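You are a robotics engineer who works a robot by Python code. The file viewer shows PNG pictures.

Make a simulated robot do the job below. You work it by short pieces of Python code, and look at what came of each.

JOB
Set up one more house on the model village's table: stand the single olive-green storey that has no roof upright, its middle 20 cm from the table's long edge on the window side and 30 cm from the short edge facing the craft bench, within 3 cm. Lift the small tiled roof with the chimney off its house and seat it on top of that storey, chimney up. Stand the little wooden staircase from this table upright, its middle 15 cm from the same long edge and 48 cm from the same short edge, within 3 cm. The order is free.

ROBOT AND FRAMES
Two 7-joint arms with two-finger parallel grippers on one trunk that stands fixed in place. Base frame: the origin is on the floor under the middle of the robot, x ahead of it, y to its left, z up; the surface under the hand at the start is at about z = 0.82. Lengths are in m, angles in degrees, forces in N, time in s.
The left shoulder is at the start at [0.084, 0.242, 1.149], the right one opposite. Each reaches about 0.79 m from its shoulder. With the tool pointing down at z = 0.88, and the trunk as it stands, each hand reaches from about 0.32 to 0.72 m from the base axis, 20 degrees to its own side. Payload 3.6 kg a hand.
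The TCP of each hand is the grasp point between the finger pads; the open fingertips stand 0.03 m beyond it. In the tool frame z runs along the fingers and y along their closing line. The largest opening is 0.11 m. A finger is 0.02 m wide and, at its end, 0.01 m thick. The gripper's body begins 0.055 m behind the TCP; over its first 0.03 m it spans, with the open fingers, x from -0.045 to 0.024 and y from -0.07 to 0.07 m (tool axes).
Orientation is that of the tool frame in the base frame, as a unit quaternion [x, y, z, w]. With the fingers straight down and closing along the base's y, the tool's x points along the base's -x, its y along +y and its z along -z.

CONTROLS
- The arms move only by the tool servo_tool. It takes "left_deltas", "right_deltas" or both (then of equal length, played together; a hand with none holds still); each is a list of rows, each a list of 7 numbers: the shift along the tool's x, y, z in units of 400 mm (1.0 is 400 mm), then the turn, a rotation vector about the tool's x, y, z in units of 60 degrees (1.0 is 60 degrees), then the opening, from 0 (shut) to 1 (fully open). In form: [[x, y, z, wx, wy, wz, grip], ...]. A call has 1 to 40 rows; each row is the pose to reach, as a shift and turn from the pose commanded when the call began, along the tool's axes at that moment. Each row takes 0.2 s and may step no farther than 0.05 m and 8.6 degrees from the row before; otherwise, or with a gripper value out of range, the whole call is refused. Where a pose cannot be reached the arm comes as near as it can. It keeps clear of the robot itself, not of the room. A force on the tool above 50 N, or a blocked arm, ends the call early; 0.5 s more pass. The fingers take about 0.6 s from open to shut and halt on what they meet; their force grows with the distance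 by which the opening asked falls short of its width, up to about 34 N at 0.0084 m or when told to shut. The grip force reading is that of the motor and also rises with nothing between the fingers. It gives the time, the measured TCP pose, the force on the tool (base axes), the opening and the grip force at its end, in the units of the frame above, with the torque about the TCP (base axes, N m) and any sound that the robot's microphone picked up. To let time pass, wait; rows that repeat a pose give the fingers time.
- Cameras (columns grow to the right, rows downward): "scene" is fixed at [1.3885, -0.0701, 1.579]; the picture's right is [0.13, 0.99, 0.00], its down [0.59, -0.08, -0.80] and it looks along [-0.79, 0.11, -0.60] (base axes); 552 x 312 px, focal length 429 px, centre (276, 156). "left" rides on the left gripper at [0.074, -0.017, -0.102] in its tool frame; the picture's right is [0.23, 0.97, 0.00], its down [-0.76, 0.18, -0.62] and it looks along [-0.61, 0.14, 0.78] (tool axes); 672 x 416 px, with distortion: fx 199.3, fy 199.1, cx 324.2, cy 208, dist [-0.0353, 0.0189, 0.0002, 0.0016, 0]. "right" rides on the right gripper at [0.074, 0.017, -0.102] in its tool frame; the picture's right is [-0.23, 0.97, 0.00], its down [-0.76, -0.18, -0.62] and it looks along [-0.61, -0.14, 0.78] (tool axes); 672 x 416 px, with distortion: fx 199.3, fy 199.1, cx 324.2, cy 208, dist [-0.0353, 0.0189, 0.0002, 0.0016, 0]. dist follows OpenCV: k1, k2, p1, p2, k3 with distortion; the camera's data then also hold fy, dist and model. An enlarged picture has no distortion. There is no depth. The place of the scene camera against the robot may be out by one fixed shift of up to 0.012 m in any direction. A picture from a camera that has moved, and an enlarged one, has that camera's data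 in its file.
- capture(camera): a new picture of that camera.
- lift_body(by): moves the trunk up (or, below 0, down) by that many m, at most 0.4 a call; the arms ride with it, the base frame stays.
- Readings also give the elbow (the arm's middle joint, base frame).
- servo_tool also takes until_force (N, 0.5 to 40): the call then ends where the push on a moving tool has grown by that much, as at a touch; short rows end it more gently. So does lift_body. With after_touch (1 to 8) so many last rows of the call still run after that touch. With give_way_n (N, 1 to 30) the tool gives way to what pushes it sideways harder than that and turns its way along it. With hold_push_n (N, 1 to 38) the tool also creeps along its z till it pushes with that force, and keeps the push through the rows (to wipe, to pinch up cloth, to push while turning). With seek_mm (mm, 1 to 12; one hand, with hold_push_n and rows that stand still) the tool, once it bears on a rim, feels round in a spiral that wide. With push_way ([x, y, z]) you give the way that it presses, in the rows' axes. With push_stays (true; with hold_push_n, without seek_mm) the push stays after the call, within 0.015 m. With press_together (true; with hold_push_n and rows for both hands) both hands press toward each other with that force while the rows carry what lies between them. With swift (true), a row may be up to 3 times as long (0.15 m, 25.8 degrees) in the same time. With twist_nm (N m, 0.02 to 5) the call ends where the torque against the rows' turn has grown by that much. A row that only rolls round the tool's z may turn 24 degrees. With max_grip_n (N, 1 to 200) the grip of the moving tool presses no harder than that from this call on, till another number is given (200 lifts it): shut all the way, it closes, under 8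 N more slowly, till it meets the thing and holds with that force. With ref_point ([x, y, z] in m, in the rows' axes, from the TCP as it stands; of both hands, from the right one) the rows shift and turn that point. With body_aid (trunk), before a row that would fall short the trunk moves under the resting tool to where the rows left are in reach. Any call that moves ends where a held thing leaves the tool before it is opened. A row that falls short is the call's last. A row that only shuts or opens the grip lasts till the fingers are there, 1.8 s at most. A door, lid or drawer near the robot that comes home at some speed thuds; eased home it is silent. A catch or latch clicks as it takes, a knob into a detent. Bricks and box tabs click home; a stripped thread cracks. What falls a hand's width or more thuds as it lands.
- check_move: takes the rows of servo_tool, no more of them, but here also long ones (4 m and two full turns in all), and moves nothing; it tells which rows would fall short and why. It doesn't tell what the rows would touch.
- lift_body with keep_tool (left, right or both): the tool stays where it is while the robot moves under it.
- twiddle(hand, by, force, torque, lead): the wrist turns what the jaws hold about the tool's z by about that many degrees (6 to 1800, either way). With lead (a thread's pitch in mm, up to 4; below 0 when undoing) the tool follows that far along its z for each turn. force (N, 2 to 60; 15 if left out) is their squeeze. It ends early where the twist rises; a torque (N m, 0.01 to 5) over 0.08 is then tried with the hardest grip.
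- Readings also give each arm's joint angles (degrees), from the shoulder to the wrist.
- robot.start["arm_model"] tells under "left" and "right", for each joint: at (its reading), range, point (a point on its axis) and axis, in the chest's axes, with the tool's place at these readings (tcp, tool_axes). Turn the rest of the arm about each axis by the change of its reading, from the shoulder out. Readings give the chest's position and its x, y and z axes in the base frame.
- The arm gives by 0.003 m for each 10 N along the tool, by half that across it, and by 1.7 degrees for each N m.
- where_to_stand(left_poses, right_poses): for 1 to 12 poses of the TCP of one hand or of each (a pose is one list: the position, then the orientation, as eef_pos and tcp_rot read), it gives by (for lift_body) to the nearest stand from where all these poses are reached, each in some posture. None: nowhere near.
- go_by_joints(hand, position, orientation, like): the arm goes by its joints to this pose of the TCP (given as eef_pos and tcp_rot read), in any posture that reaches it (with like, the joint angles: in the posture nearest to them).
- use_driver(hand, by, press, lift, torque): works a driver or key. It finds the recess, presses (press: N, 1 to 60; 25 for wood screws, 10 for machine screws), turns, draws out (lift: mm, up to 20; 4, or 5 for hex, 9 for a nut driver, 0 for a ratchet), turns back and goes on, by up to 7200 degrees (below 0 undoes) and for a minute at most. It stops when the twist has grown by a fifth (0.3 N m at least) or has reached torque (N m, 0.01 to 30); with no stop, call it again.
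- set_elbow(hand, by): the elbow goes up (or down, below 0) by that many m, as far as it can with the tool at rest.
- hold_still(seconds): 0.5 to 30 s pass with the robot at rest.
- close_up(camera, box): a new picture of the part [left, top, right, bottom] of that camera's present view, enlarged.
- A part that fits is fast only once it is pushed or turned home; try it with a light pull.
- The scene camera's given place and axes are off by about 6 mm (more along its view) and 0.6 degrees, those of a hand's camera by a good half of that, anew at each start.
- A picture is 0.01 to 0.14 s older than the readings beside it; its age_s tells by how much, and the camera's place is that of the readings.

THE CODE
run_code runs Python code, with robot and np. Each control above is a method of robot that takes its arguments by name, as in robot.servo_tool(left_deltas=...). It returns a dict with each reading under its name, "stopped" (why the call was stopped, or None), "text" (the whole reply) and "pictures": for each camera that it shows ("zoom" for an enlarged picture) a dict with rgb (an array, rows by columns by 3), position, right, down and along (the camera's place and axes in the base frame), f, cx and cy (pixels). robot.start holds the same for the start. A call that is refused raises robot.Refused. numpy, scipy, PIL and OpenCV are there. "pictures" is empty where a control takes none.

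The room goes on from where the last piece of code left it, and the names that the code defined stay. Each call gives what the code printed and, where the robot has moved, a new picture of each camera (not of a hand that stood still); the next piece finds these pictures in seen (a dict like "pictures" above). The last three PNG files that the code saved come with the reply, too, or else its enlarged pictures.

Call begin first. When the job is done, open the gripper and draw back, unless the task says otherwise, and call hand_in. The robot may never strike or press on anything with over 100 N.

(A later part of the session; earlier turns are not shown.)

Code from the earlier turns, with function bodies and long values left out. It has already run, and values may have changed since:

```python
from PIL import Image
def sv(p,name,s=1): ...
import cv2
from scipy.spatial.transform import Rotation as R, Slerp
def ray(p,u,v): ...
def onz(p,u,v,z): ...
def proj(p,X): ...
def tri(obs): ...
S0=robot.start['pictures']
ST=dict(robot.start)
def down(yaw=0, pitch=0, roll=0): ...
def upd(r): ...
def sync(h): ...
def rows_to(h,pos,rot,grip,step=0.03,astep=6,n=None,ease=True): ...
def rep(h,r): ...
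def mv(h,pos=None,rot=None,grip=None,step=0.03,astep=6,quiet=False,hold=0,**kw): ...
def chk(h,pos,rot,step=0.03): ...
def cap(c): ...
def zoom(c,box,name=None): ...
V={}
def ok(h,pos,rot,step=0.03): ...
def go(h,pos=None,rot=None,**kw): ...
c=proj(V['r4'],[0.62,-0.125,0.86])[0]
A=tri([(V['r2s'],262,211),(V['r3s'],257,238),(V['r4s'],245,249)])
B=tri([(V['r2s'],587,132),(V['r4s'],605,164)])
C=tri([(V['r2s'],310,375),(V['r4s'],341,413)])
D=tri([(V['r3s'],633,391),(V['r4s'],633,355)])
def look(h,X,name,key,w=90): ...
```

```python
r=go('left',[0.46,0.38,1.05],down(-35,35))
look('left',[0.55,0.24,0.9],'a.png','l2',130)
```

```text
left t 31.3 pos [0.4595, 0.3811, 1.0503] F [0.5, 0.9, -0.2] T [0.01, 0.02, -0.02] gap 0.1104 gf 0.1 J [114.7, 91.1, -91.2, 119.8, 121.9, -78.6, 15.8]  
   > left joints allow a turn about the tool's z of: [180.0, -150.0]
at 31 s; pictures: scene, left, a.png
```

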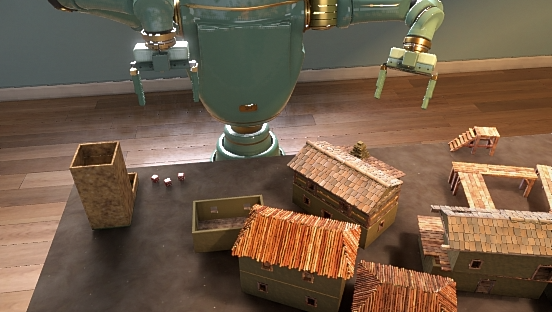

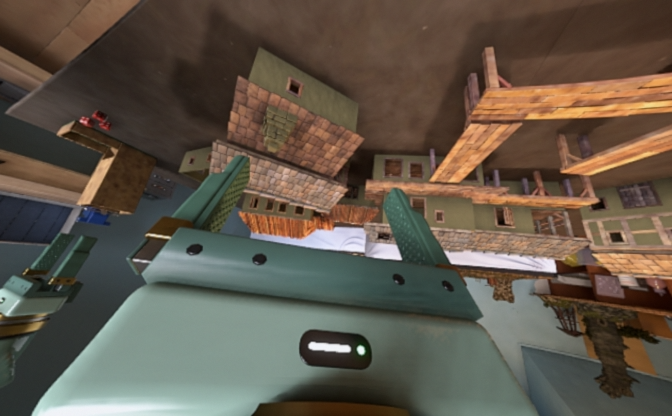

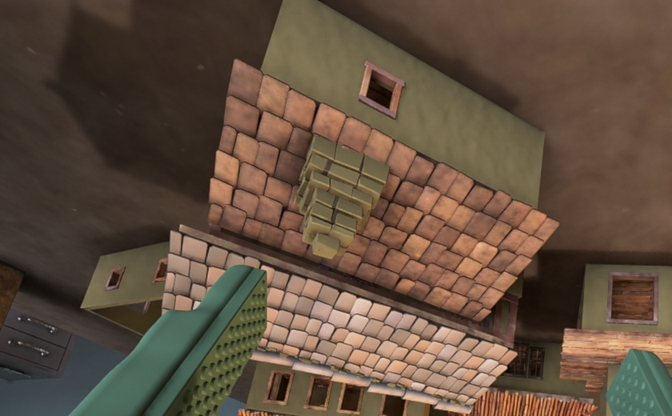

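```python
P={}
P['eave_n']=tri([(V['l1z'],381,39),(V['l2z'],235,59)])
P['eave_f']=tri([(V['l1z'],497,368),(V['l2z'],559,223),(V['s1z'],497,223)])
P['chim']=tri([(V['l1z'],360,244),(V['l2z'],324,248),(V['s1z'],306,89)])
P['big_eave_n']=tri([(V['l1z'],174,121),(V['l2z'],171,231)])
P['top_n']=tri([(V['l1z'],196,150),(V['l2z'],209,228)])
for k,v in P.items(): print(k,v)
print(onz(V['l2z'],545,131,0.82),onz(V['l2'],259,47,0.82))
r=go('left',[0.42,0.16,1.06],down(20,35))
look('left',[0.53,0.22,0.92],'a.png','l3',130)
```

```text
eave_n (array([0.4547, 0.2542, 0.8967]), [0.0006, 0.0006])
eave_f (array([0.6025, 0.3639, 0.8936]), [0.0011, 0.0029, 0.0036])
chim (array([0.5237, 0.2627, 0.9478]), [0.001, 0.0018, 0.0026])
big_eave_n (array([0.4944, 0.1788, 0.9429]), [0.0006, 0.0006])
top_n (array([0.5081, 0.1856, 0.9313]), [0.0008, 0.0008])
[0.6019 0.3469 0.82  ] [0.472  0.2453 0.82  ]
left t 33.8 pos [0.4189, 0.1587, 1.06] F [0.9, 0.2, 0.4] T [0.01, 0.04, -0.01] gap 0.1104 gf 0.1 J [132.8, 36.1, -104.4, 138.5, 117.0, -112.3, 156.4]  
   > left joints allow a turn about the tool's z of: [360.0, -20.0]
at 34 s; pictures: scene, left, a.png
```

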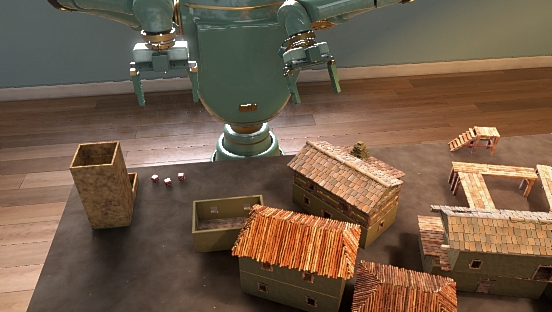

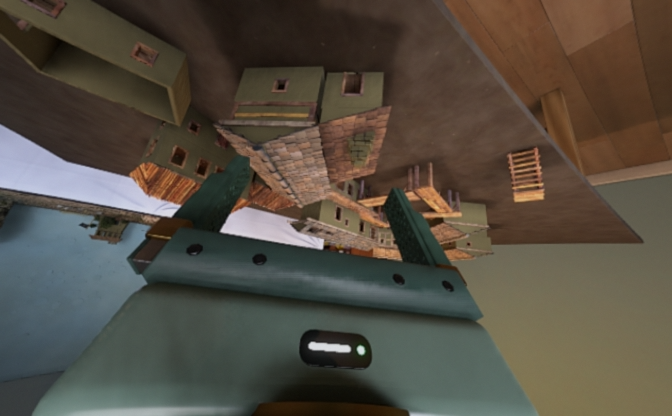

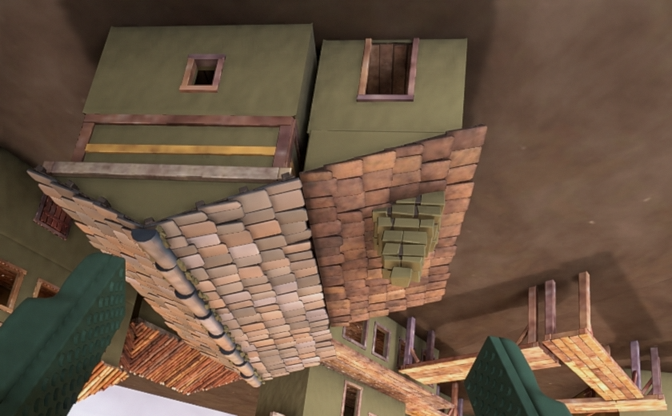

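```python
r=go('left',[0.46,0.40,1.08],down(0,15))
r=go('left',[0.44,0.62,1.04],down(0,10))
look('left',[0.43,0.63,0.85],'a.png','l4',100)
look('scene',[0.43,0.63,0.85],'b.png','s4',46)
for pos,y,pt in [([0.41,0.11,0.97],36,55),([0.41,0.11,0.98],45,50),([0.42,0.10,1.0],36,45)]:
    chk('right',pos,down(y,pt))
```

```text
left t 36.1 pos [0.4594, 0.3985, 1.08] F [0.2, 0.3, -0.6] T [-0.02, 0.0, 0.02] gap 0.1104 gf 0.0 J [123.8, 78.2, -93.1, 113.4, 131.7, -114.9, 73.3]  
   > left joints allow a turn about the tool's z of: [250.0, -100.0]
left t 38.3 pos [0.4397, 0.6185, 1.0404] F [0.5, -0.7, 0.0] T [0.03, -0.02, 0.01] gap 0.1104 gf 0.1 J [115.0, 86.3, -89.5, 78.6, 128.3, -116.4, 30.9]  
   > left joints allow a turn about the tool's z of: [200.0, -140.0]
every row is in reach
every row is in reach
every row is in reach
at 38 s; pictures: scene, left, a.png, b.png
```

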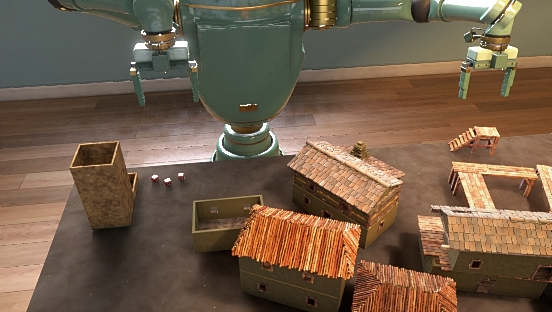

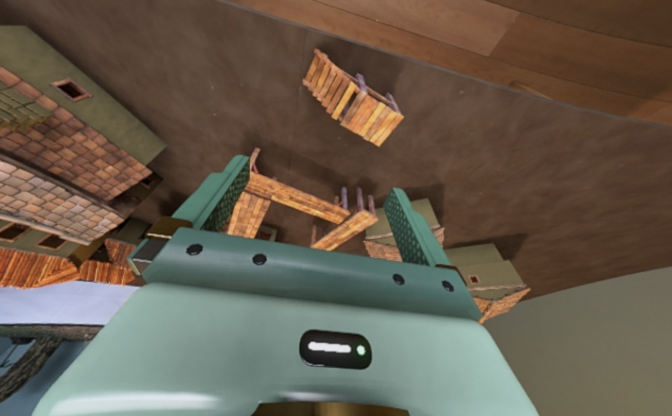

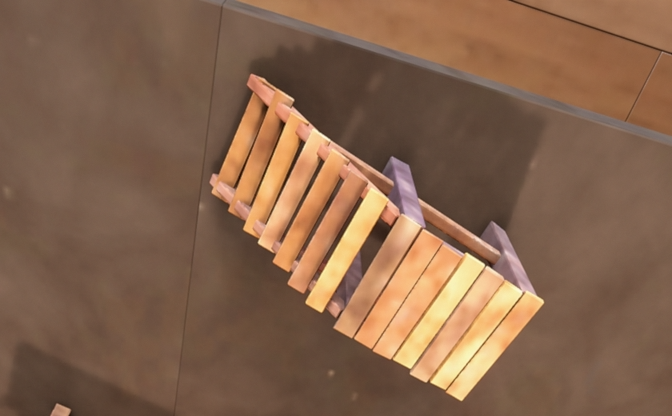

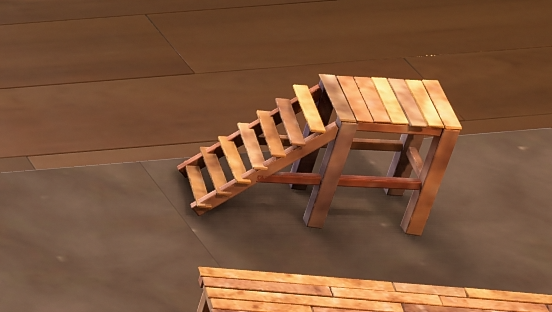

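```python
r=go('right',[0.42,0.0,1.10],down(25,35))
r=go('right',[0.41,0.11,0.98],down(40,52))
look('right',[0.50,0.20,0.91],'a.png','r5',100)
Image.fromarray(V['r5z']['rgb'][::-1,::-1]).resize((1344,832),Image.LANCZOS).save('a.png')
```

```text
right t 40.5 pos [0.4222, 0.0025, 1.1004] F [-0.5, -0.7, 0.9] T [0.0, -0.02, -0.01] gap 0.1102 gf 0.1 J [134.8, 21.3, -97.9, 125.2, 107.3, -82.6, 108.0]  
   > right joints allow a turn about the tool's z of: [70.0, -310.0]
right t 42.4 pos [0.4106, 0.11, 0.9793] F [0.2, 0.1, -0.5] T [-0.02, 0.03, -0.03] gap 0.1102 gf 0.1 J [112.0, 4.5, -107.6, 123.9, 57.6, -80.9, 122.0]  
   > right joints allow a turn about the tool's z of: [110.0, -340.0]
at 42 s; pictures: scene, right, a.png
```

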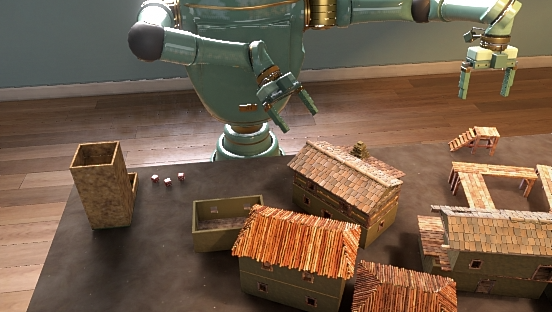

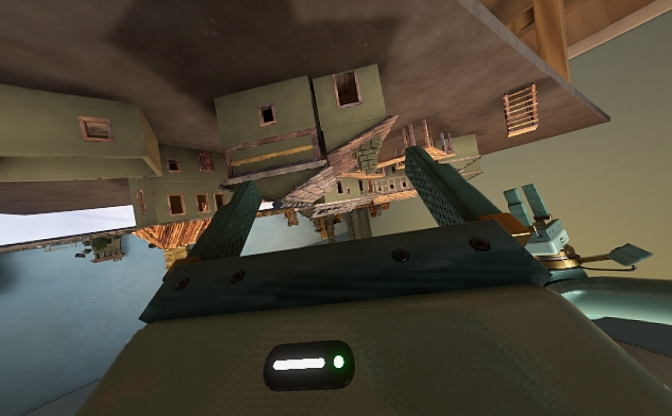

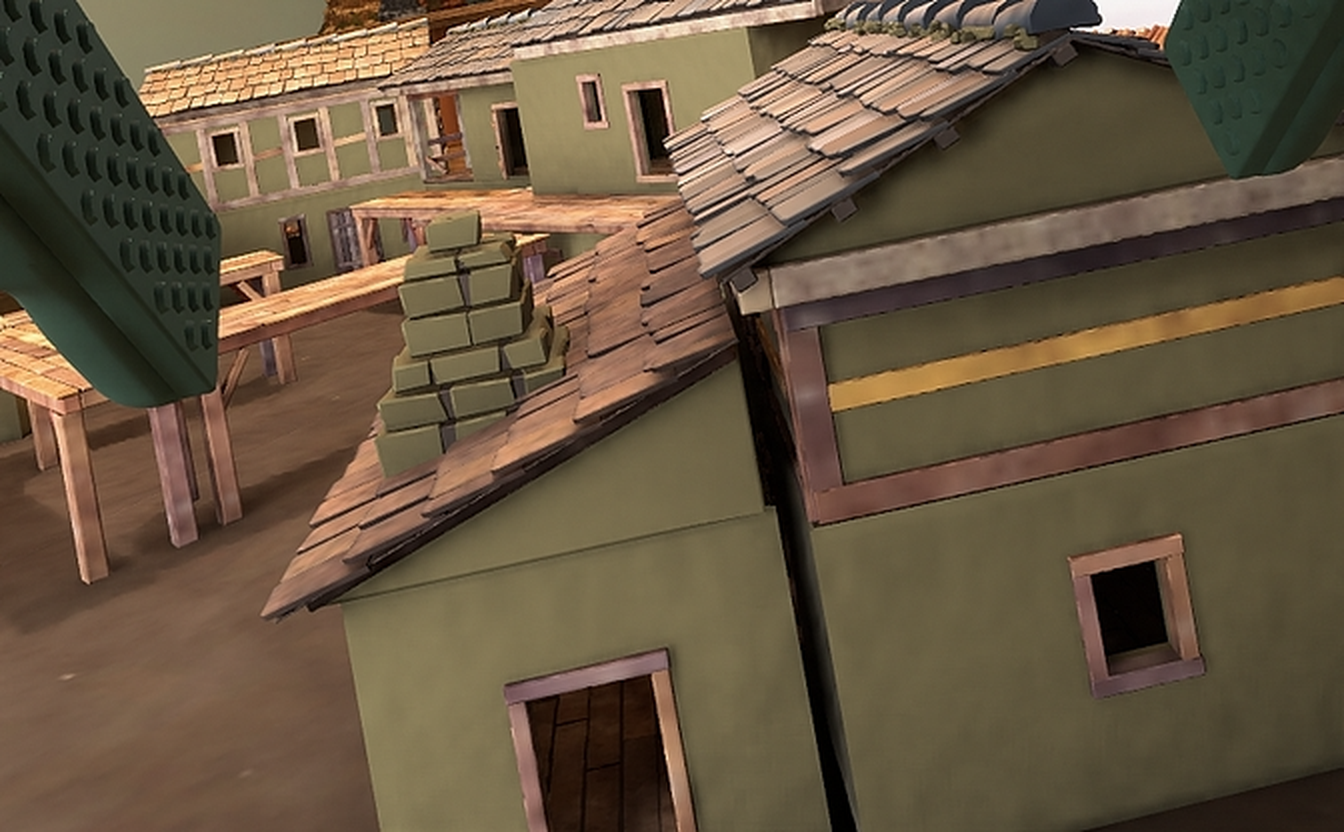

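```python
def fl(U,Vv,s=2): return (671.5-(U+0.5)/s, 415.5-(Vv+0.5)/s)
def flip(key,name): Image.fromarray(V[key]['rgb'][::-1,::-1]).resize((1344,832),Image.LANCZOS).save(name)
chk('right',[0.39,0.19,0.99],down(35,48))
r=go('right',[0.39,0.19,0.99],down(35,48))
look('right',[0.50,0.23,0.91],'a.png','r6',100); flip('r6z','a.png')
```

```text
every row is in reach
right t 43.5 pos [0.3931, 0.1914, 0.9882] F [-0.8, 0.2, 0.2] T [0.01, 0.01, 0.0] gap 0.1102 gf 0.1 J [114.7, -13.1, -102.7, 107.8, 73.0, -86.3, 125.2]  
   > right joints allow a turn about the tool's z of: [50.0, -310.0]
at 44 s; pictures: scene, right, a.png
```

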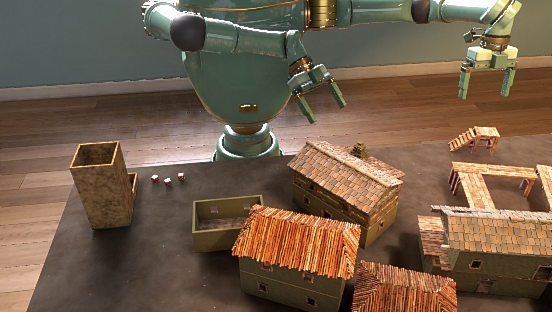

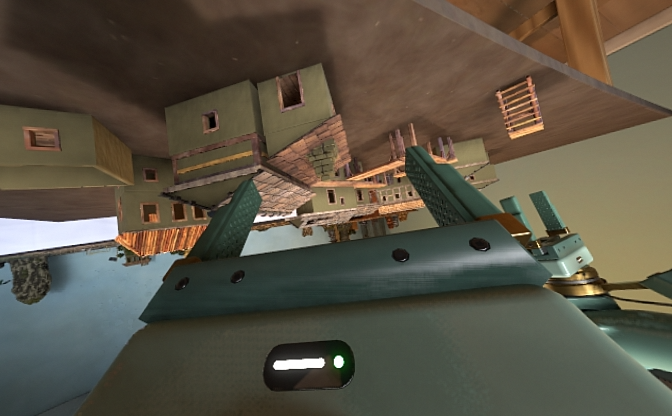

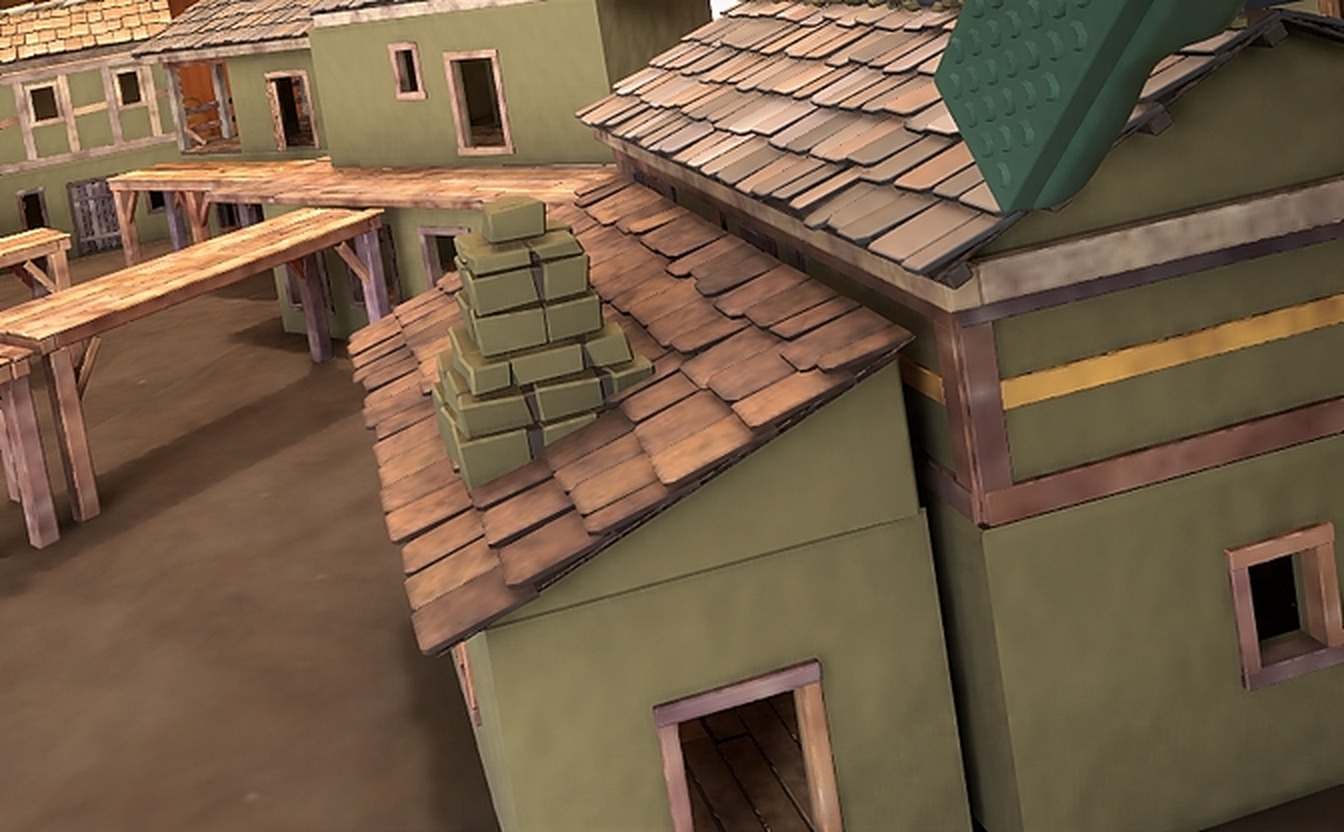

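```python
a,b=V['r5z'],V['r6z']
pts={
'annex_top_lo':[(a,*fl(341,603)),(b,*fl(484,630))],
'annex_top_hi':[(a,*fl(775,506)),(b,*fl(925,508))],
'wedge_bot_hi':[(a,*fl(764,511)),(b,*fl(919,513))],
'roof_top_hi':[(a,*fl(738,340)),(b,*fl(914,338))],
'eave_n':[(a,*fl(263,615)),(b,*fl(423,653))],
'big_eave_n':[(a,*fl(701,276)),(b,*fl(920,274))],
'big_beam':[(a,*fl(743,314)),(b,*fl(952,312))],
'big_eave_f':[(a,*fl(665,140)),(b,*fl(577,114))],
'chim_top_lo':[(a,*fl(427,226)),(b,*fl(487,210))],
'chim_top_hi':[(a,*fl(478,215)),(b,*fl(543,202))],
'chim_3_lo':[(a,*fl(399,289)),(b,*fl(473,283))],
'chim_3_hi':[(a,*fl(517,262)),(b,*fl(587,254))],
'chim_4_lobot':[(a,*fl(409,356)),(b,*fl(484,357))],
'chim_4_hibot':[(a,*fl(524,332)),(b,*fl(602,329))],
'chim_base_lo':[(a,*fl(385,477)),(b,*fl(471,488))],
'chim_5_lo':[(a,*fl(392,365)),(b,*fl(471,368))],
'chim_5_hi':[(a,*fl(545,333)),(b,*fl(624,331))],
'door_tl':[(a,*fl(504,686)),(b,*fl(654,708))],
'door_tr':[(a,*fl(668,649)),(b,*fl(820,660))],
}
th=np.radians(37.5); U=np.array([np.cos(th),np.sin(th),0]); W=np.array([-np.sin(th),np.cos(th),0])
O=np.array([0.472,0.2453,0])
def loc(X): return np.array([(X-O)@U,(X-O)@W,X[2]])
for k,o in pts.items():
    X,e=tri(o); P[k+'_r']=X; print(k,X,loc(X),e)
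for k in ['eave_n','eave_f','chim','big_eave_n','top_n']: print(k,loc(P[k][0]))
for key,uv in [('r5',(377,64)),('r5',(311,79)),('r6',(321,63)),('r6',(257,83)),('l3z',(467,39)),('l3z',(322,40)),('l2z',(545,131)),('l2',(259,47))]:
    X=onz(V[key],*uv,0.82); print(key,X,loc(X))
```

```text
annex_top_lo [0.4615 0.2528 0.8857] [-0.0037  0.0123  0.8857] [0.0001, 0.0001]
annex_top_hi [0.5117 0.1869 0.8861] [-0.004  -0.0705  0.8861] [0.0001, 0.0001]
wedge_bot_hi [0.5086 0.1874 0.8865] [-0.0062 -0.0682  0.8865] [0.0002, 0.0002]
roof_top_hi [0.5029 0.1824 0.9214] [-0.0137 -0.0687  0.9214] [0.0001, 0.0001]
eave_n [0.4472 0.2556 0.8902] [-0.0134  0.0233  0.8902] [0.0001, 0.0001]
big_eave_n [0.4871 0.1766 0.9377] [-0.0298 -0.0637  0.9377] [0.0, 0.0]
big_beam [0.4935 0.1737 0.9291] [-0.0265 -0.0699  0.9291] [0.0001, 0.0001]
big_eave_f [0.6733 0.3177 0.9382] [ 0.2038 -0.0651  0.9382] [0.0005, 0.0005]
chim_top_lo [0.5116 0.2666 0.9459] [ 0.0444 -0.0073  0.9459] [0.0007, 0.0007]
chim_top_hi [0.5172 0.2563 0.946 ] [ 0.0426 -0.0189  0.946 ] [0.0002, 0.0002]
chim_3_lo [0.4997 0.2657 0.9346] [ 0.0344 -0.0007  0.9346] [0.0003, 0.0003]
chim_3_hi [0.5194 0.2493 0.9342] [ 0.0401 -0.0257  0.9342] [0.0, 0.0]
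chim_4_lobot [0.4991 0.2658 0.9199] [ 0.034  -0.0003  0.9199] [0.0001, 0.0001]
chim_4_hibot [0.515  0.2467 0.9197] [ 0.0349 -0.0251  0.9197] [0.0, 0.0]
chim_base_lo [0.4886 0.2675 0.8976] [0.0266 0.0075 0.8976] [0.0001, 0.0001]
chim_5_lo [0.4948 0.2665 0.9193] [0.031  0.003  0.9193] [0.0001, 0.0001]
chim_5_hi [0.5174 0.243  0.9185] [ 0.0346 -0.0295  0.9185] [0.0001, 0.0001]
door_tl [0.4771 0.2311 0.8642] [-0.0046 -0.0144  0.8642] [0.0002, 0.0002]
door_tr [0.4957 0.2059 0.8644] [-0.0051 -0.0457  0.8644] [0.0002, 0.0002]
eave_n [-0.0083  0.0175  0.8967]
eave_f [0.1757 0.0146 0.8936]
chim [ 0.0516 -0.0176  0.9478]
big_eave_n [-0.0227 -0.0664  0.9429]
top_n [-0.0077 -0.0694  0.9313]
r5 [0.46   0.2514 0.82  ] [-0.0059  0.0121  0.82  ]
r5 [0.5091 0.1838 0.82  ] [-0.008  -0.0714  0.82  ]
r6 [0.4607 0.2523 0.82  ] [-0.0047  0.0124  0.82  ]
r6 [0.5085 0.1867 0.82  ] [-0.0067 -0.0687  0.82  ]
l3z [0.4726 0.2568 0.82  ] [0.0075 0.0087 0.82  ]
l3z [0.5224 0.1903 0.82  ] [ 0.0065 -0.0743  0.82  ]
l2z [0.6019 0.3469 0.82  ] [0.1649 0.0016 0.82  ]
l2 [0.472  0.2453 0.82  ] [0.   0.   0.82]
at 44 s; pictures: none, as the robot has not moved
```

```python
r=go('right',[0.41,0.11,1.02],down(35,45))
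r=go('right',[0.44,-0.02,1.10],down(20,25))
r=go('right',[0.52,-0.15,1.10],down(0,5))
CH=O+0.047*U-0.013*W; CH[2]=0.951; print(CH)
def wts(h,poses):
    r=robot.where_to_stand(**{h+'_poses':[[float(x) for x in list(p)+list(q.as_quat())] for p,q in poses]}); return r['text']
for h in ('left','right'):
    for y1 in (37.5,-52.5,127.5,-142.5):
        print(h,y1,'pick',wts(h,[(CH,down(y1))]))
    for y2 in (0,90,-90,180):
        print(h,y2,'place',wts(h,[([0.576,-0.17,0.951],down(y2))]))
```

```text
right t 45.3 pos [0.4111, 0.1099, 1.0181] F [-0.2, -0.4, 0.8] T [0.0, 0.01, -0.01] gap 0.1102 gf 0.0 J [118.9, 3.1, -101.6, 120.4, 77.1, -82.7, 119.2]  
   > right joints allow a turn about the tool's z of: [60.0, -330.0]
right t 47.1 pos [0.4404, -0.0183, 1.0998] F [-1.1, 0.5, 0.5] T [-0.02, 0.01, -0.02] gap 0.1102 gf 0.1 J [132.4, 22.6, -96.8, 117.1, 120.5, -89.3, 102.1]  
   > right joints allow a turn about the tool's z of: [100.0, -310.0]
right t 49.4 pos [0.5194, -0.1481, 1.0987] F [0.8, -0.4, -0.4] T [0.01, 0.02, 0.01] gap 0.1102 gf 0.2 J [131.9, 31.7, -106.2, 94.7, 144.6, -104.5, 92.1]  
   > right joints allow a turn about the tool's z of: [110.0, -310.0]
[0.5172 0.2636 0.951 ]
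left 37.5 pick by: 0.0
left -52.5 pick by: 0.0
left 127.5 pick by: 0.0
left -142.5 pick by: 0.0
left 0 place by: None
left 90 place by: None
left -90 place by: None
left 180 place by: None
right 37.5 pick by: None
right -52.5 pick by: None
right 127.5 pick by: None
right -142.5 pick by: None
right 0 place by: -0.1
right 90 place by: -0.1
right -90 place by: -0.1
right 180 place by: -0.1
at 49 s; pictures: scene, right
```

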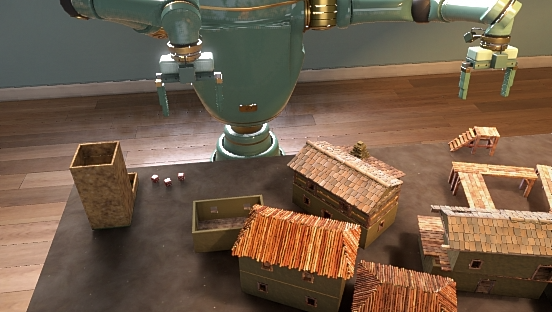

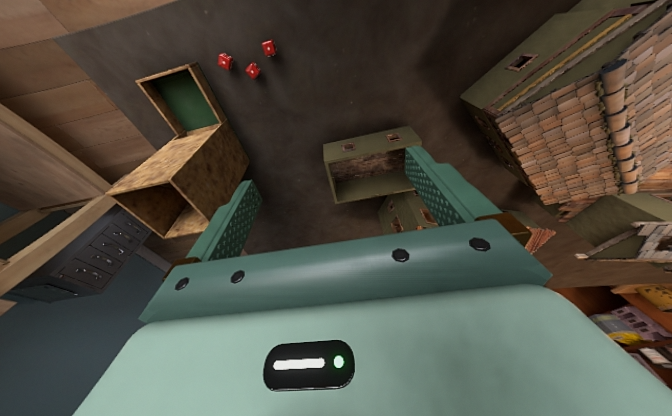

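```python
for pt in (10,15,20,25,30):
    s=[]
    for y2 in (0,-30,-60,-90):
        # left, closing along the roof's length; chimney offset from the roof middle
        Rz=R.from_euler('z',y2+52.5,degrees=True)
        c=np.array([0.576,-0.197,0])+Rz.apply(-0.030*U+0.016*W); c[2]=0.928
        q=down(y2,pt); p=c-q.apply([0,0,0.02])
        s.append((y2,wts('left',[(p,q),(p+[0,0,0.05],q)])))
    q=down(37.5,pt); p=np.array([CH[0],CH[1],0.928])-q.apply([0,0,0.02])
    print(pt,s,'right pick',wts('right',[(p,q),(p+0.02*W+[0,0,0.05],q)]))
```

```text
10 [(0, 'by: None'), (-30, 'by: None'), (-60, 'by: None'), (-90, 'by: None')] right pick by: None
15 [(0, 'by: None'), (-30, 'by: None'), (-60, 'by: None'), (-90, 'by: None')] right pick by: None
20 [(0, 'by: None'), (-30, 'by: None'), (-60, 'by: None'), (-90, 'by: None')] right pick by: None
25 [(0, 'by: None'), (-30, 'by: None'), (-60, 'by: None'), (-90, 'by: None')] right pick by: None
30 [(0, 'by: None'), (-30, 'by: None'), (-60, 'by: None'), (-90, 'by: None')] right pick by: None
at 49 s; pictures: scene
```

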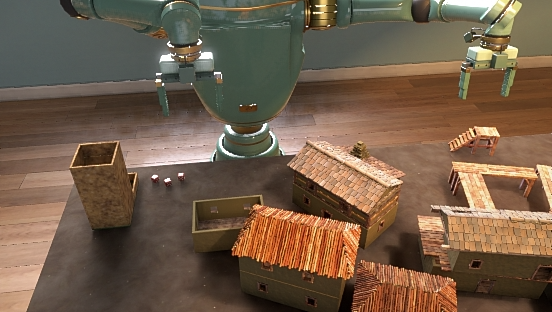

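```python
from scipy.optimize import least_squares
AM=robot.start['arm_model']
def fk(h,q,chest=None):
    m=AM[h]; Rm=np.eye(3); t=np.zeros(3); pts=[]
    for i in range(7):
        a=np.array(m['axis'][i]); a=a/np.linalg.norm(a); p=np.array(m['point'][i])
        pts.append(Rm@p+t)
        Ri=R.from_rotvec(a*np.radians(q[i]-m['at'][i])).as_matrix()
        t=t+Rm@(p-Ri@p); Rm=Rm@Ri
    tcp=Rm@np.array(m['tcp'])+t; ax=Rm@np.array(m['tool_axes']).T
    cp,ca=chest if chest is not None else (np.array(ST['chest position']),np.array(ST['chest axes']).T)
    return cp+ca@tcp, R.from_matrix(ca@ax), [cp+ca@x for x in pts]
for h in ('left','right'):
    p,q,pts=fk(h,ST[h+'_joint angles']); print(p,ST[h+'_eef_pos'],q.as_quat(),ST[h+'_tcp_rot'])
def ik(h,pos,rot,q0=None,chest=None):
    rg=np.array(AM[h]['range']); q0=np.array(ST[h+'_joint angles'] if q0 is None else q0,float)
    def f(q):
        p,r,_=fk(h,q,chest); return np.r_[(p-pos)*1000,np.degrees((r.inv()*rot).as_rotvec())*3,(q-q0)*0.005]
    s=least_squares(f,np.clip(q0,rg[:,0]+1.1,rg[:,1]-1.1),bounds=(rg[:,0]+1,rg[:,1]-1),max_nfev=60)
    return s.x.round(0),round(np.linalg.norm(s.fun[:3]),1),round(np.linalg.norm(s.fun[3:6])/3,1)
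for pt in (10,20,30,40):
    for y2 in (0,-45,-90):
        Rz=R.from_euler('z',y2+52.5,degrees=True)
        c=np.array([0.576,-0.197,0])+Rz.apply(-0.030*U+0.016*W); c[2]=0.928
        q=down(y2,pt); p=c-q.apply([0,0,0.02])
        print(pt,y2,ik('left',p,q))
    q=down(37.5,pt); p=np.array([CH[0],CH[1],0.928])-q.apply([0,0,0.02])
    print('right',pt,ik('right',p,q))
```

```text
[0.4403 0.6169 1.0411] [0.4399, 0.6185, 1.0404] [ 0.0022  0.9961 -0.0001  0.0881] [0.002, 0.996, 0.0, 0.088]
[ 0.5194 -0.1489  1.0995] [0.5194, -0.1481, 1.0987] [0.0004 0.999  0.0012 0.0452] [0.0, 0.999, 0.001, 0.046]
10 0 (array([ 99., -22., -90.,  48., 104., -88.,  96.]), np.float64(32.9), np.float64(11.6))
10 -45 (array([ 99., -22., -90.,  45., 111., -90.,  49.]), np.float64(12.6), np.float64(4.5))
10 -90 (array([100., -22., -90.,  37., 123., -95.,  -3.]), np.float64(5.3), np.float64(1.9))
right 10 (array([ 98., -22., -90.,  54., 104., -83.,  63.]), np.float64(34.4), np.float64(11.8))
20 0 (array([ 97., -22., -90.,  53.,  93., -89., 102.]), np.float64(26.5), np.float64(9.3))
20 -45 (array([100., -20., -93.,  51., 106., -82.,  51.]), np.float64(0.0), np.float64(0.0))
20 -90 (array([ 96., -16., -85.,  45., 118., -88.,  -5.]), np.float64(0.0), np.float64(0.0))
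right 20 (array([ 97., -22., -90.,  57.,  95., -80.,  66.]), np.float64(21.1), np.float64(7.1))
30 0 (array([ 95., -22., -90.,  58.,  81., -91., 109.]), np.float64(21.8), np.float64(7.7))
30 -45 (array([ 97., -13., -91.,  66.,  90., -75.,  59.]), np.float64(0.0), np.float64(0.0))
30 -90 (array([ 92.,  -8., -82.,  56., 114., -78.,  -8.]), np.float64(0.0), np.float64(0.0))
right 30 (array([ 95., -22., -90.,  60.,  83., -78.,  71.]), np.float64(8.7), np.float64(2.8))
40 0 (array([ 91., -22., -90.,  62.,  69., -94., 115.]), np.float64(18.7), np.float64(6.7))
40 -45 (array([ 91.,  -7., -88.,  77.,  72., -71.,  66.]), np.float64(0.0), np.float64(0.0))
40 -90 (array([ 88.,  -3., -79.,  63., 112., -69., -13.]), np.float64(0.0), np.float64(0.0))
right 40 (array([ 101.,  -22., -101.,   66.,   77.,  -67.,   82.]), np.float64(0.0), np.float64(0.0))
at 49 s; pictures: none, as the robot has not moved
```

```python
for p in ([0.47,-0.01,0.885],[0.47,0.02,0.885],[0.47,0.0,0.98],[0.526,0.0,0.88],[0.526,-0.04,0.88]):
    for y in (0,-30):
        print(p,y,'L',ik('left',p,down(y)),'R',ik('right',p,down(y)))
for p,y in (([0.617,-0.082,0.875],90),([0.617,-0.082,0.875],-90),([0.526,-0.197,0.875],90),([0.526,-0.197,0.875],-90),([0.668,-0.162,0.875],0),([0.56,-0.227,0.95],0)):
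    print(p,y,'R',ik('right',p,down(y)))
print('L chim',ik('left',CH,down(-52.5)))
print('tower',tri([(S0['scene'],119,141),(V['r2'],97,115)]),tri([(S0['scene'],113,165),(V['r2'],167,192)]),onz(S0['scene'],131,225,0.82),onz(V['r2'],228,142,0.82))
print('thatch',tri([(V['s_st'],362,83),(V['r4'],345,211)]), onz(V['r4'],332,181,0.82))
a,b=V['l4z'],V['s4z']
for n,o in {'plat_far_end':[(a,462,401),(b,461,126)],'plat_near_end':[(a,544,302),(b,437,80)],'plat_near_st':[(a,403,214),(b,319,75)],'plat_far_st':[(a,334,327),(b,341,121)],'foot_near':[(a,251,75),(b,179,166)],'foot_far':[(a,211,178),(b,192,205)]}.items():
    print(n,tri(o))
```

```text
[0.47, -0.01, 0.885] 0 L (array([ 101.,   10., -102.,   91.,  118.,  -93.,  109.]), np.float64(0.0), np.float64(0.0)) R (array([ 108.,   11., -111.,   94.,  120.,  -83.,  105.]), np.float64(0.0), np.float64(0.0))
[0.47, -0.01, 0.885] -30 L (array([ 98.,  10., -99.,  91., 116., -97.,  81.]), np.float64(0.0), np.float64(0.0)) R (array([ 112.,    9., -116.,   94.,  122.,  -77.,  132.]), np.float64(0.0), np.float64(0.0))
[0.47, 0.02, 0.885] 0 L (array([ 100.,   15., -102.,   96.,  117.,  -94.,  109.]), np.float64(0.0), np.float64(0.0)) R (array([ 108.,    5., -111.,   89.,  122.,  -83.,  105.]), np.float64(0.0), np.float64(0.0))
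[0.47, 0.02, 0.885] -30 L (array([ 98.,  15., -98.,  96., 116., -97.,  80.]), np.float64(0.0), np.float64(0.0)) R (array([ 112.,    3., -116.,   89.,  124.,  -77.,  132.]), np.float64(0.0), np.float64(0.0))
[0.47, 0.0, 0.98] 0 L (array([ 116.,   11., -103.,   94.,  133.,  -95.,  108.]), np.float64(0.0), np.float64(0.0)) R (array([ 120.,   10., -108.,   93.,  135.,  -90.,  105.]), np.float64(0.0), np.float64(0.0))
[0.47, 0.0, 0.98] -30 L (array([ 112.,   12.,  -98.,   94.,  131., -100.,   81.]), np.float64(0.0), np.float64(0.0)) R (array([ 125.,    8., -114.,   93.,  138.,  -83.,  130.]), np.float64(0.0), np.float64(0.0))
[0.526, 0.0, 0.88] 0 L (array([  99.,    8., -101.,   77.,  119.,  -94.,   98.]), np.float64(0.0), np.float64(0.0)) R (array([ 105.,    6., -111.,   77.,  124.,  -85.,   93.]), np.float64(0.0), np.float64(0.0))
[0.526, 0.0, 0.88] -30 L (array([ 96.,   8., -97.,  77., 117., -98.,  69.]), np.float64(0.0), np.float64(0.0)) R (array([ 109.,    4., -116.,   77.,  127.,  -80.,  121.]), np.float64(0.0), np.float64(0.0))
[0.526, -0.04, 0.88] 0 L (array([  99.,    0., -101.,   70.,  120.,  -94.,   98.]), np.float64(0.0), np.float64(0.0)) R (array([ 106.,   12., -111.,   83.,  122.,  -84.,   93.]), np.float64(0.0), np.float64(0.0))
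[0.526, -0.04, 0.88] -30 L (array([ 96.,   1., -97.,  70., 118., -98.,  69.]), np.float64(0.0), np.float64(0.0)) R (array([ 109.,   11., -116.,   83.,  125.,  -79.,  120.]), np.float64(0.0), np.float64(0.0))
[0.617, -0.082, 0.875] 90 R (array([ 96.,   9., -99.,  55., 121., -96., -15.]), np.float64(0.0), np.float64(0.0))
[0.617, -0.082, 0.875] -90 R (array([ 108.,    5., -126.,   55.,  141.,  -79.,  155.]), np.float64(0.0), np.float64(0.0))
[0.526, -0.197, 0.875] 90 R (array([  98.,   39., -100.,   95.,  115.,  -94.,   -5.]), np.float64(0.0), np.float64(0.0))
[0.526, -0.197, 0.875] -90 R (array([ 120.,   30., -133.,   95.,  124.,  -67.,  162.]), np.float64(0.0), np.float64(0.0))
[0.668, -0.162, 0.875] 0 R (array([  98.,    7., -109.,   34.,  133.,  -93.,   53.]), np.float64(0.0), np.float64(0.0))
[0.56, -0.227, 0.95] 0 R (array([ 113.,   38., -109.,   88.,  129.,  -95.,   75.]), np.float64(0.0), np.float64(0.0))
L chim (array([ 102.,   51.,  -92.,  100.,  125., -108.,   31.]), np.float64(0.0), np.float64(0.0))
tower (array([ 0.5232, -0.3242,  1.0074]), [0.0016, 0.0016]) (array([ 0.6112, -0.3248,  1.005 ]), [0.0024, 0.0024]) [ 0.6144 -0.3208  0.82  ] [ 0.6181 -0.3289  0.82  ]
thatch (array([ 0.7366, -0.0251,  0.9633]), [0.0008, 0.0008]) [ 0.7868 -0.05    0.82  ]
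plat_far_end (array([0.4725, 0.695 , 0.8924]), [0.0019, 0.0019])
plat_near_end (array([0.4295, 0.7066, 0.8921]), [0.0019, 0.0019])
plat_near_st (array([0.4147, 0.6481, 0.8914]), [0.0015, 0.0015])
plat_far_st (array([0.4567, 0.6375, 0.8906]), [0.0021, 0.0021])
foot_near (array([0.402 , 0.5908, 0.8287]), [0.0015, 0.0015])
foot_far (array([0.4377, 0.5812, 0.8285]), [0.0015, 0.0015])
at 49 s; pictures: none, as the robot has not moved
```

```python
r=go('right',[0.60,-0.082,1.04],down(90,0),grip=0.4)
r=go('right',[0.617,-0.082,0.96],down(90,0),grip=0.4)
look('right',[0.64,-0.082,0.88],'a.png','r7',150)
def draw(p,pts,name,s=2,lines=None):
    im=cv2.resize(np.ascontiguousarray(p['rgb']),None,fx=s,fy=s,interpolation=cv2.INTER_CUBIC)
    for X in pts:
        u,v=proj(p,X)[0]; cv2.drawMarker(im,(int((u)*s),int((v)*s)),(255,0,255),cv2.MARKER_CROSS,10,1)
    for a,b in (lines or []):
        uv=proj(p,np.linspace(a,b,12)); cv2.polylines(im,[(uv*s).astype(np.int32)],False,(0,255,255),1)
    Image.fromarray(im).save(name)
def tool(h,x): return np.array(ST[h+'_eef_pos'])+R.from_quat(ST[h+'_tcp_rot']).apply(x)
g=ST['right_finger_gap']/2
draw(V['r7z'],[tool('right',[sx*0.01,sy*g,0.03]) for sx in(-1,1) for sy in (-1,1)]+[A[0],B[0],C[0],D[0]],'a.png')
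```

```text
right t 53.2 pos [0.6005, -0.0808, 1.0393] F [-0.7, 0.6, 0.1] T [-0.03, 0.0, -0.01] gap 0.044 gf 0.2 J [107.8, 12.5, -84.8, 61.9, 135.6, -123.0, 2.8]  
   > right joints allow a turn about the tool's z of: [190.0, -200.0]
right t 54.3 pos [0.6178, -0.081, 0.9592] F [0.2, 0.6, 0.0] T [0.02, -0.03, -0.01] gap 0.044 gf 0.1 J [98.7, 10.7, -83.8, 57.6, 123.4, -115.0, -4.9]  
   > right joints allow a turn about the tool's z of: [200.0, -180.0]
at 54 s; pictures: scene, right, a.png
```

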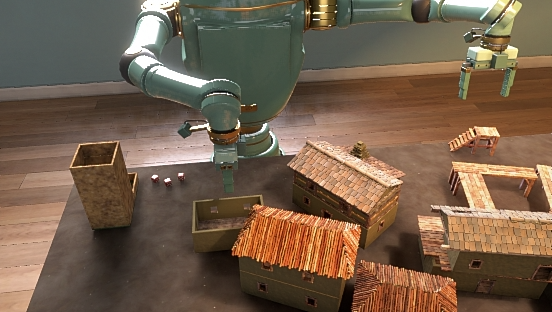

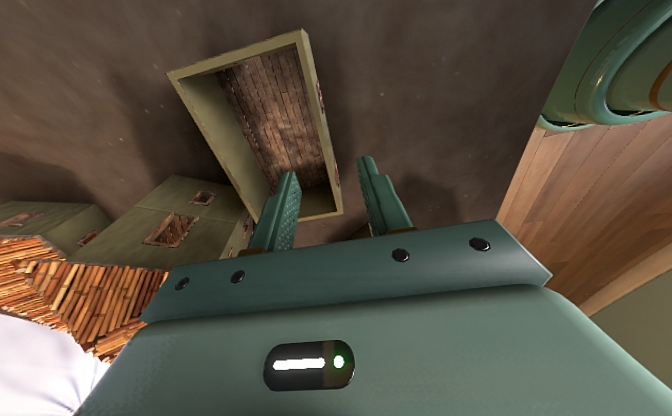

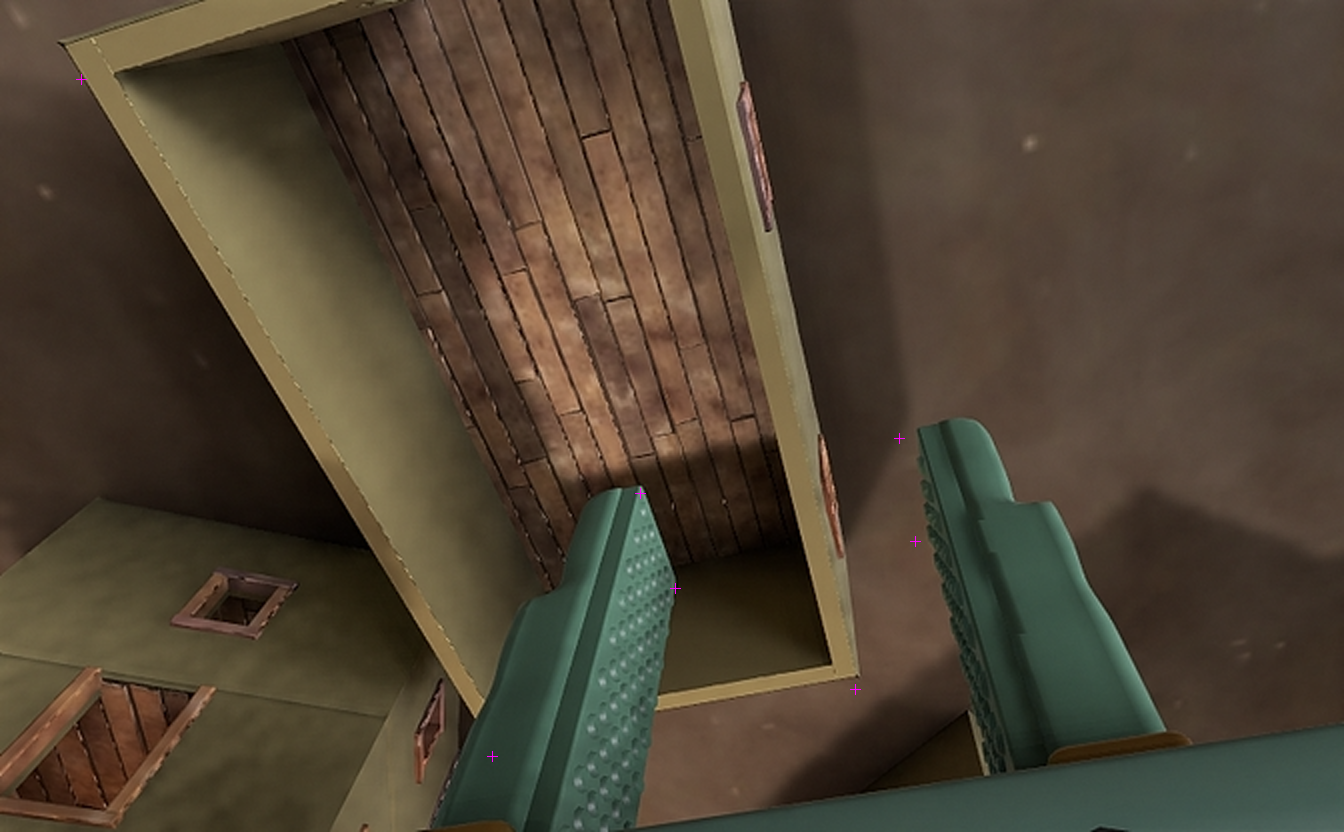

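```python
V['r7a']=zoom('right',[150,10,330,122],'a.png')
for uv in [(859/2,677/2),(833/2,665/2),(60/2,42/2),(115/2,73/2)]: print(onz(V['r7z'],*uv,0.885))
```

```text
[ 0.6139 -0.0043  0.885 ]
[ 0.6198 -0.01    0.885 ]
[ 0.7186 -0.1715  0.885 ]
[ 0.7127 -0.1656  0.885 ]
at 54 s; pictures: a.png
```

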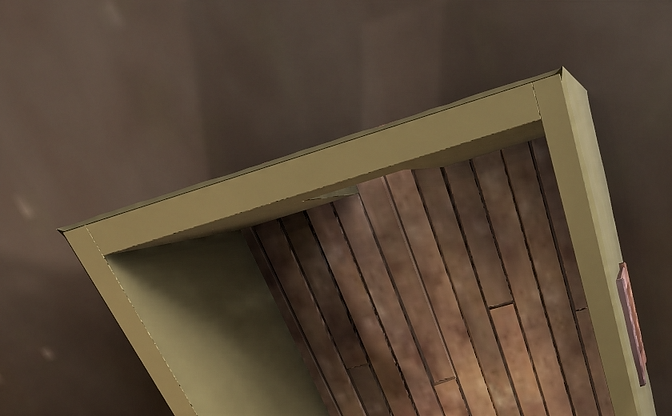

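```python
def corr(p,d):
    q=dict(p); M=np.stack([p['right'],p['down'],p['along']],1)
    M=R.from_matrix(M).as_matrix()
    q['position']=np.array(p['position'])+M@d[:3]
    M2=M@R.from_rotvec(d[3:6]).as_matrix()
    q['right'],q['down'],q['along']=M2.T
    return q
OBS={
'A':[(V['r2s'],262,211),(V['r3s'],257,238),(V['r4s'],245,249),(V['r7a'],561,73)],
'B':[(V['r2s'],587,132),(V['r4s'],605,164),(V['r7z'],429.3,338.3)],
'C':[(V['r2s'],310,375),(V['r4s'],341,413),(V['r7a'],63,233)],
'D':[(V['r3s'],633,391),(V['r4s'],633,355)],
'Ab':[(V['r2s'],271,177),(V['r3s'],219,202),(V['r4s'],274,181),(V['r7a'],587,92)],
'Bb':[(V['r2s'],547,109),(V['r3s'],607,105),(V['r4s'],591,101)],
'Ai':[(V['r2s'],276,219),(V['r3s'],271,247),(V['r4s'],261,259),(V['r7a'],542,119)],
'Bi':[(V['r2s'],574,149),(V['r4s'],593,180),(V['r7z'],416.3,332.3)],
'Ci':[(V['r2s'],316,366),(V['r4s'],346,403),(V['r7a'],103,254)],
}
for k in ['annex_top_lo','annex_top_hi','roof_top_hi','eave_n','big_eave_n','door_tl','door_tr']: OBS[k]=pts[k] if isinstance(pts,dict) else None
OBS={k:v for k,v in OBS.items() if v}
def bundle(OBS,sig_t=0.003,sig_r=0.006,zfix={}):
    ks=list(OBS); X0=np.array([tri(OBS[k])[0] for k in ks])
    def f(x):
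        d=x[:6]; X=x[6:].reshape(-1,3); res=[]
        for k,Xk in zip(ks,X):
            for p,u,v in OBS[k]:
                o,dr=ray(corr(p,d),u,v); res+=list(np.cross(dr,Xk-o)/0.0006)
            if k in zfix: res.append((Xk[2]-zfix[k])/0.002)
        return np.r_[res,d[:3]/sig_t,d[3:]/sig_r]
    s=least_squares(f,np.r_[np.zeros(6),X0.ravel()],x_scale=0.001)
    return s.x[:6],dict(zip(ks,s.x[6:].reshape(-1,3))),np.sqrt(np.mean(s.fun**2))
DR,XX,e=bundle(OBS,zfix={'Ab':0.82,'Bb':0.82}); print(DR,e)
for k,v in XX.items(): print(k,v)
pc=corr(V['r7z'],DR)
draw(pc,[tool('right',[sx*0.01,sy*g,0.03]) for sx in(-1,1) for sy in (-1,1)]+[XX[k] for k in 'ABCD'],'a.png')
```

```text
[-0.0016  0.0012  0.0012 -0.0036 -0.0015 -0.0079] 0.3886841212628307
A [ 0.6166 -0.1686  0.8866]
B [ 0.6164 -0.0034  0.8857]
C [ 0.7215 -0.1687  0.8856]
D [ 0.721  -0.0036  0.8857]
Ab [ 0.6163 -0.1691  0.8201]
Bb [ 0.6163 -0.0035  0.8205]
Ai [ 0.6217 -0.1631  0.8878]
Bi [ 0.6223 -0.0093  0.886 ]
Ci [ 0.717  -0.1638  0.8837]
at 54 s; pictures: a.png
```

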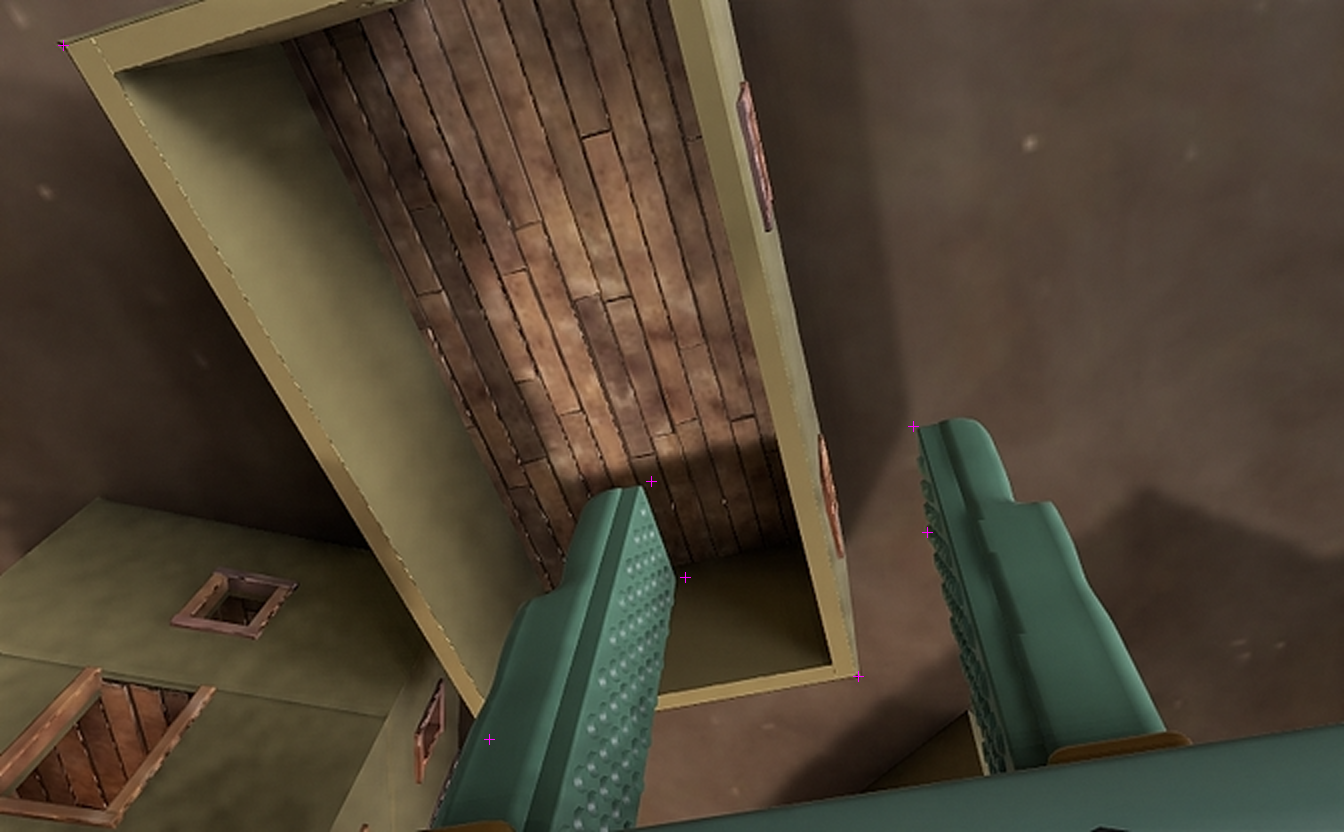

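```python
pc=corr(V['r1c'],DR)
print('corner',onz(pc,167,222,0.82),onz(pc,672,90,0.82),onz(pc,277,415,0.82))
pc=corr(V['r7'],DR); print(onz(pc,541,112,0.82),onz(pc,497,217,0.82))
r=go('right',[0.6193,-0.086,0.90],down(90,0),grip=0.3,step=0.02)
r=mv('right',[0.6193,-0.086,0.872],step=0.01,until_force=4)
r=mv('right',grip=0.0,hold=3,max_grip_n=25)
```

```text
corner [ 0.3801 -0.5023  0.82  ] [ 0.3798 -0.2645  0.82  ] [ 0.4737 -0.503   0.82  ]
[ 0.3804 -0.0464  0.82  ] [0.3791 0.1149 0.82  ]
right t 55.5 pos [0.621, -0.0873, 0.8991] F [-1.1, 0.3, -0.3] T [0.04, 0.01, 0.02] gap 0.0329 gf 0.0 J [92.2, 10.5, -83.8, 55.9, 115.2, -108.3, -10.0]  
   > right joints allow a turn about the tool's z of: [210.0, -160.0]
right t 57.1 pos [0.6196, -0.0862, 0.8703] F [-1.4, -0.3, 0.0] T [0.01, -0.01, 0.01] gap 0.0329 gf 0.1 J [89.3, 9.6, -83.9, 54.0, 111.6, -105.0, -12.6]  
   > right joints allow a turn about the tool's z of: [210.0, -160.0]
right t 58.8 pos [0.62, -0.0855, 0.8709] F [0.3, 0.0, 1.2] T [0.0, 0.05, 0.02] gap 0.0053 gf 20.5 J [89.3, 9.9, -83.9, 54.6, 111.4, -105.0, -12.1]  
   > right joints allow a turn about the tool's z of: [210.0, -160.0]
at 59 s; pictures: scene, right
```

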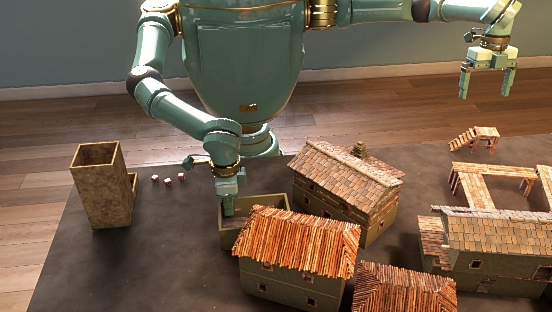

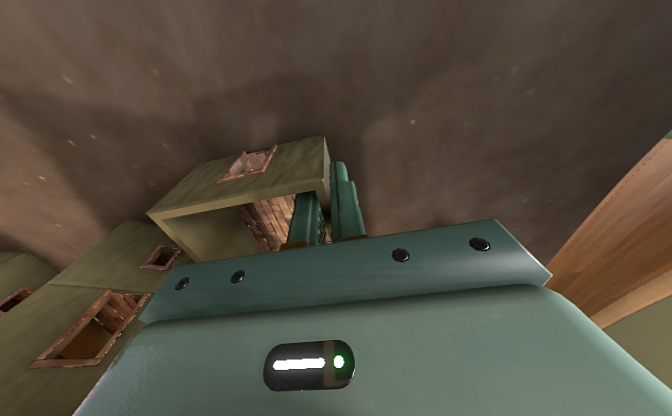

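```python
V['r8']=cap('right'); pc=corr(V['r8'],DR)
print(onz(pc,147,214,0.886),onz(pc,329,178,0.886),onz(pc,324,136,0.82))
V['r8z']=zoom('right',[130,110,390,272],'a.png')
V['s8']=cap('scene'); sv(V['s8'],'c.png',2.5)
V['s8z']=zoom('scene',[190,150,320,260],'b.png')
```

```text
[ 0.7224 -0.1108  0.886 ] [ 0.6135 -0.1102  0.886 ] [ 0.6169 -0.1092  0.82  ]
at 59 s; pictures: a.png, c.png, b.png
```

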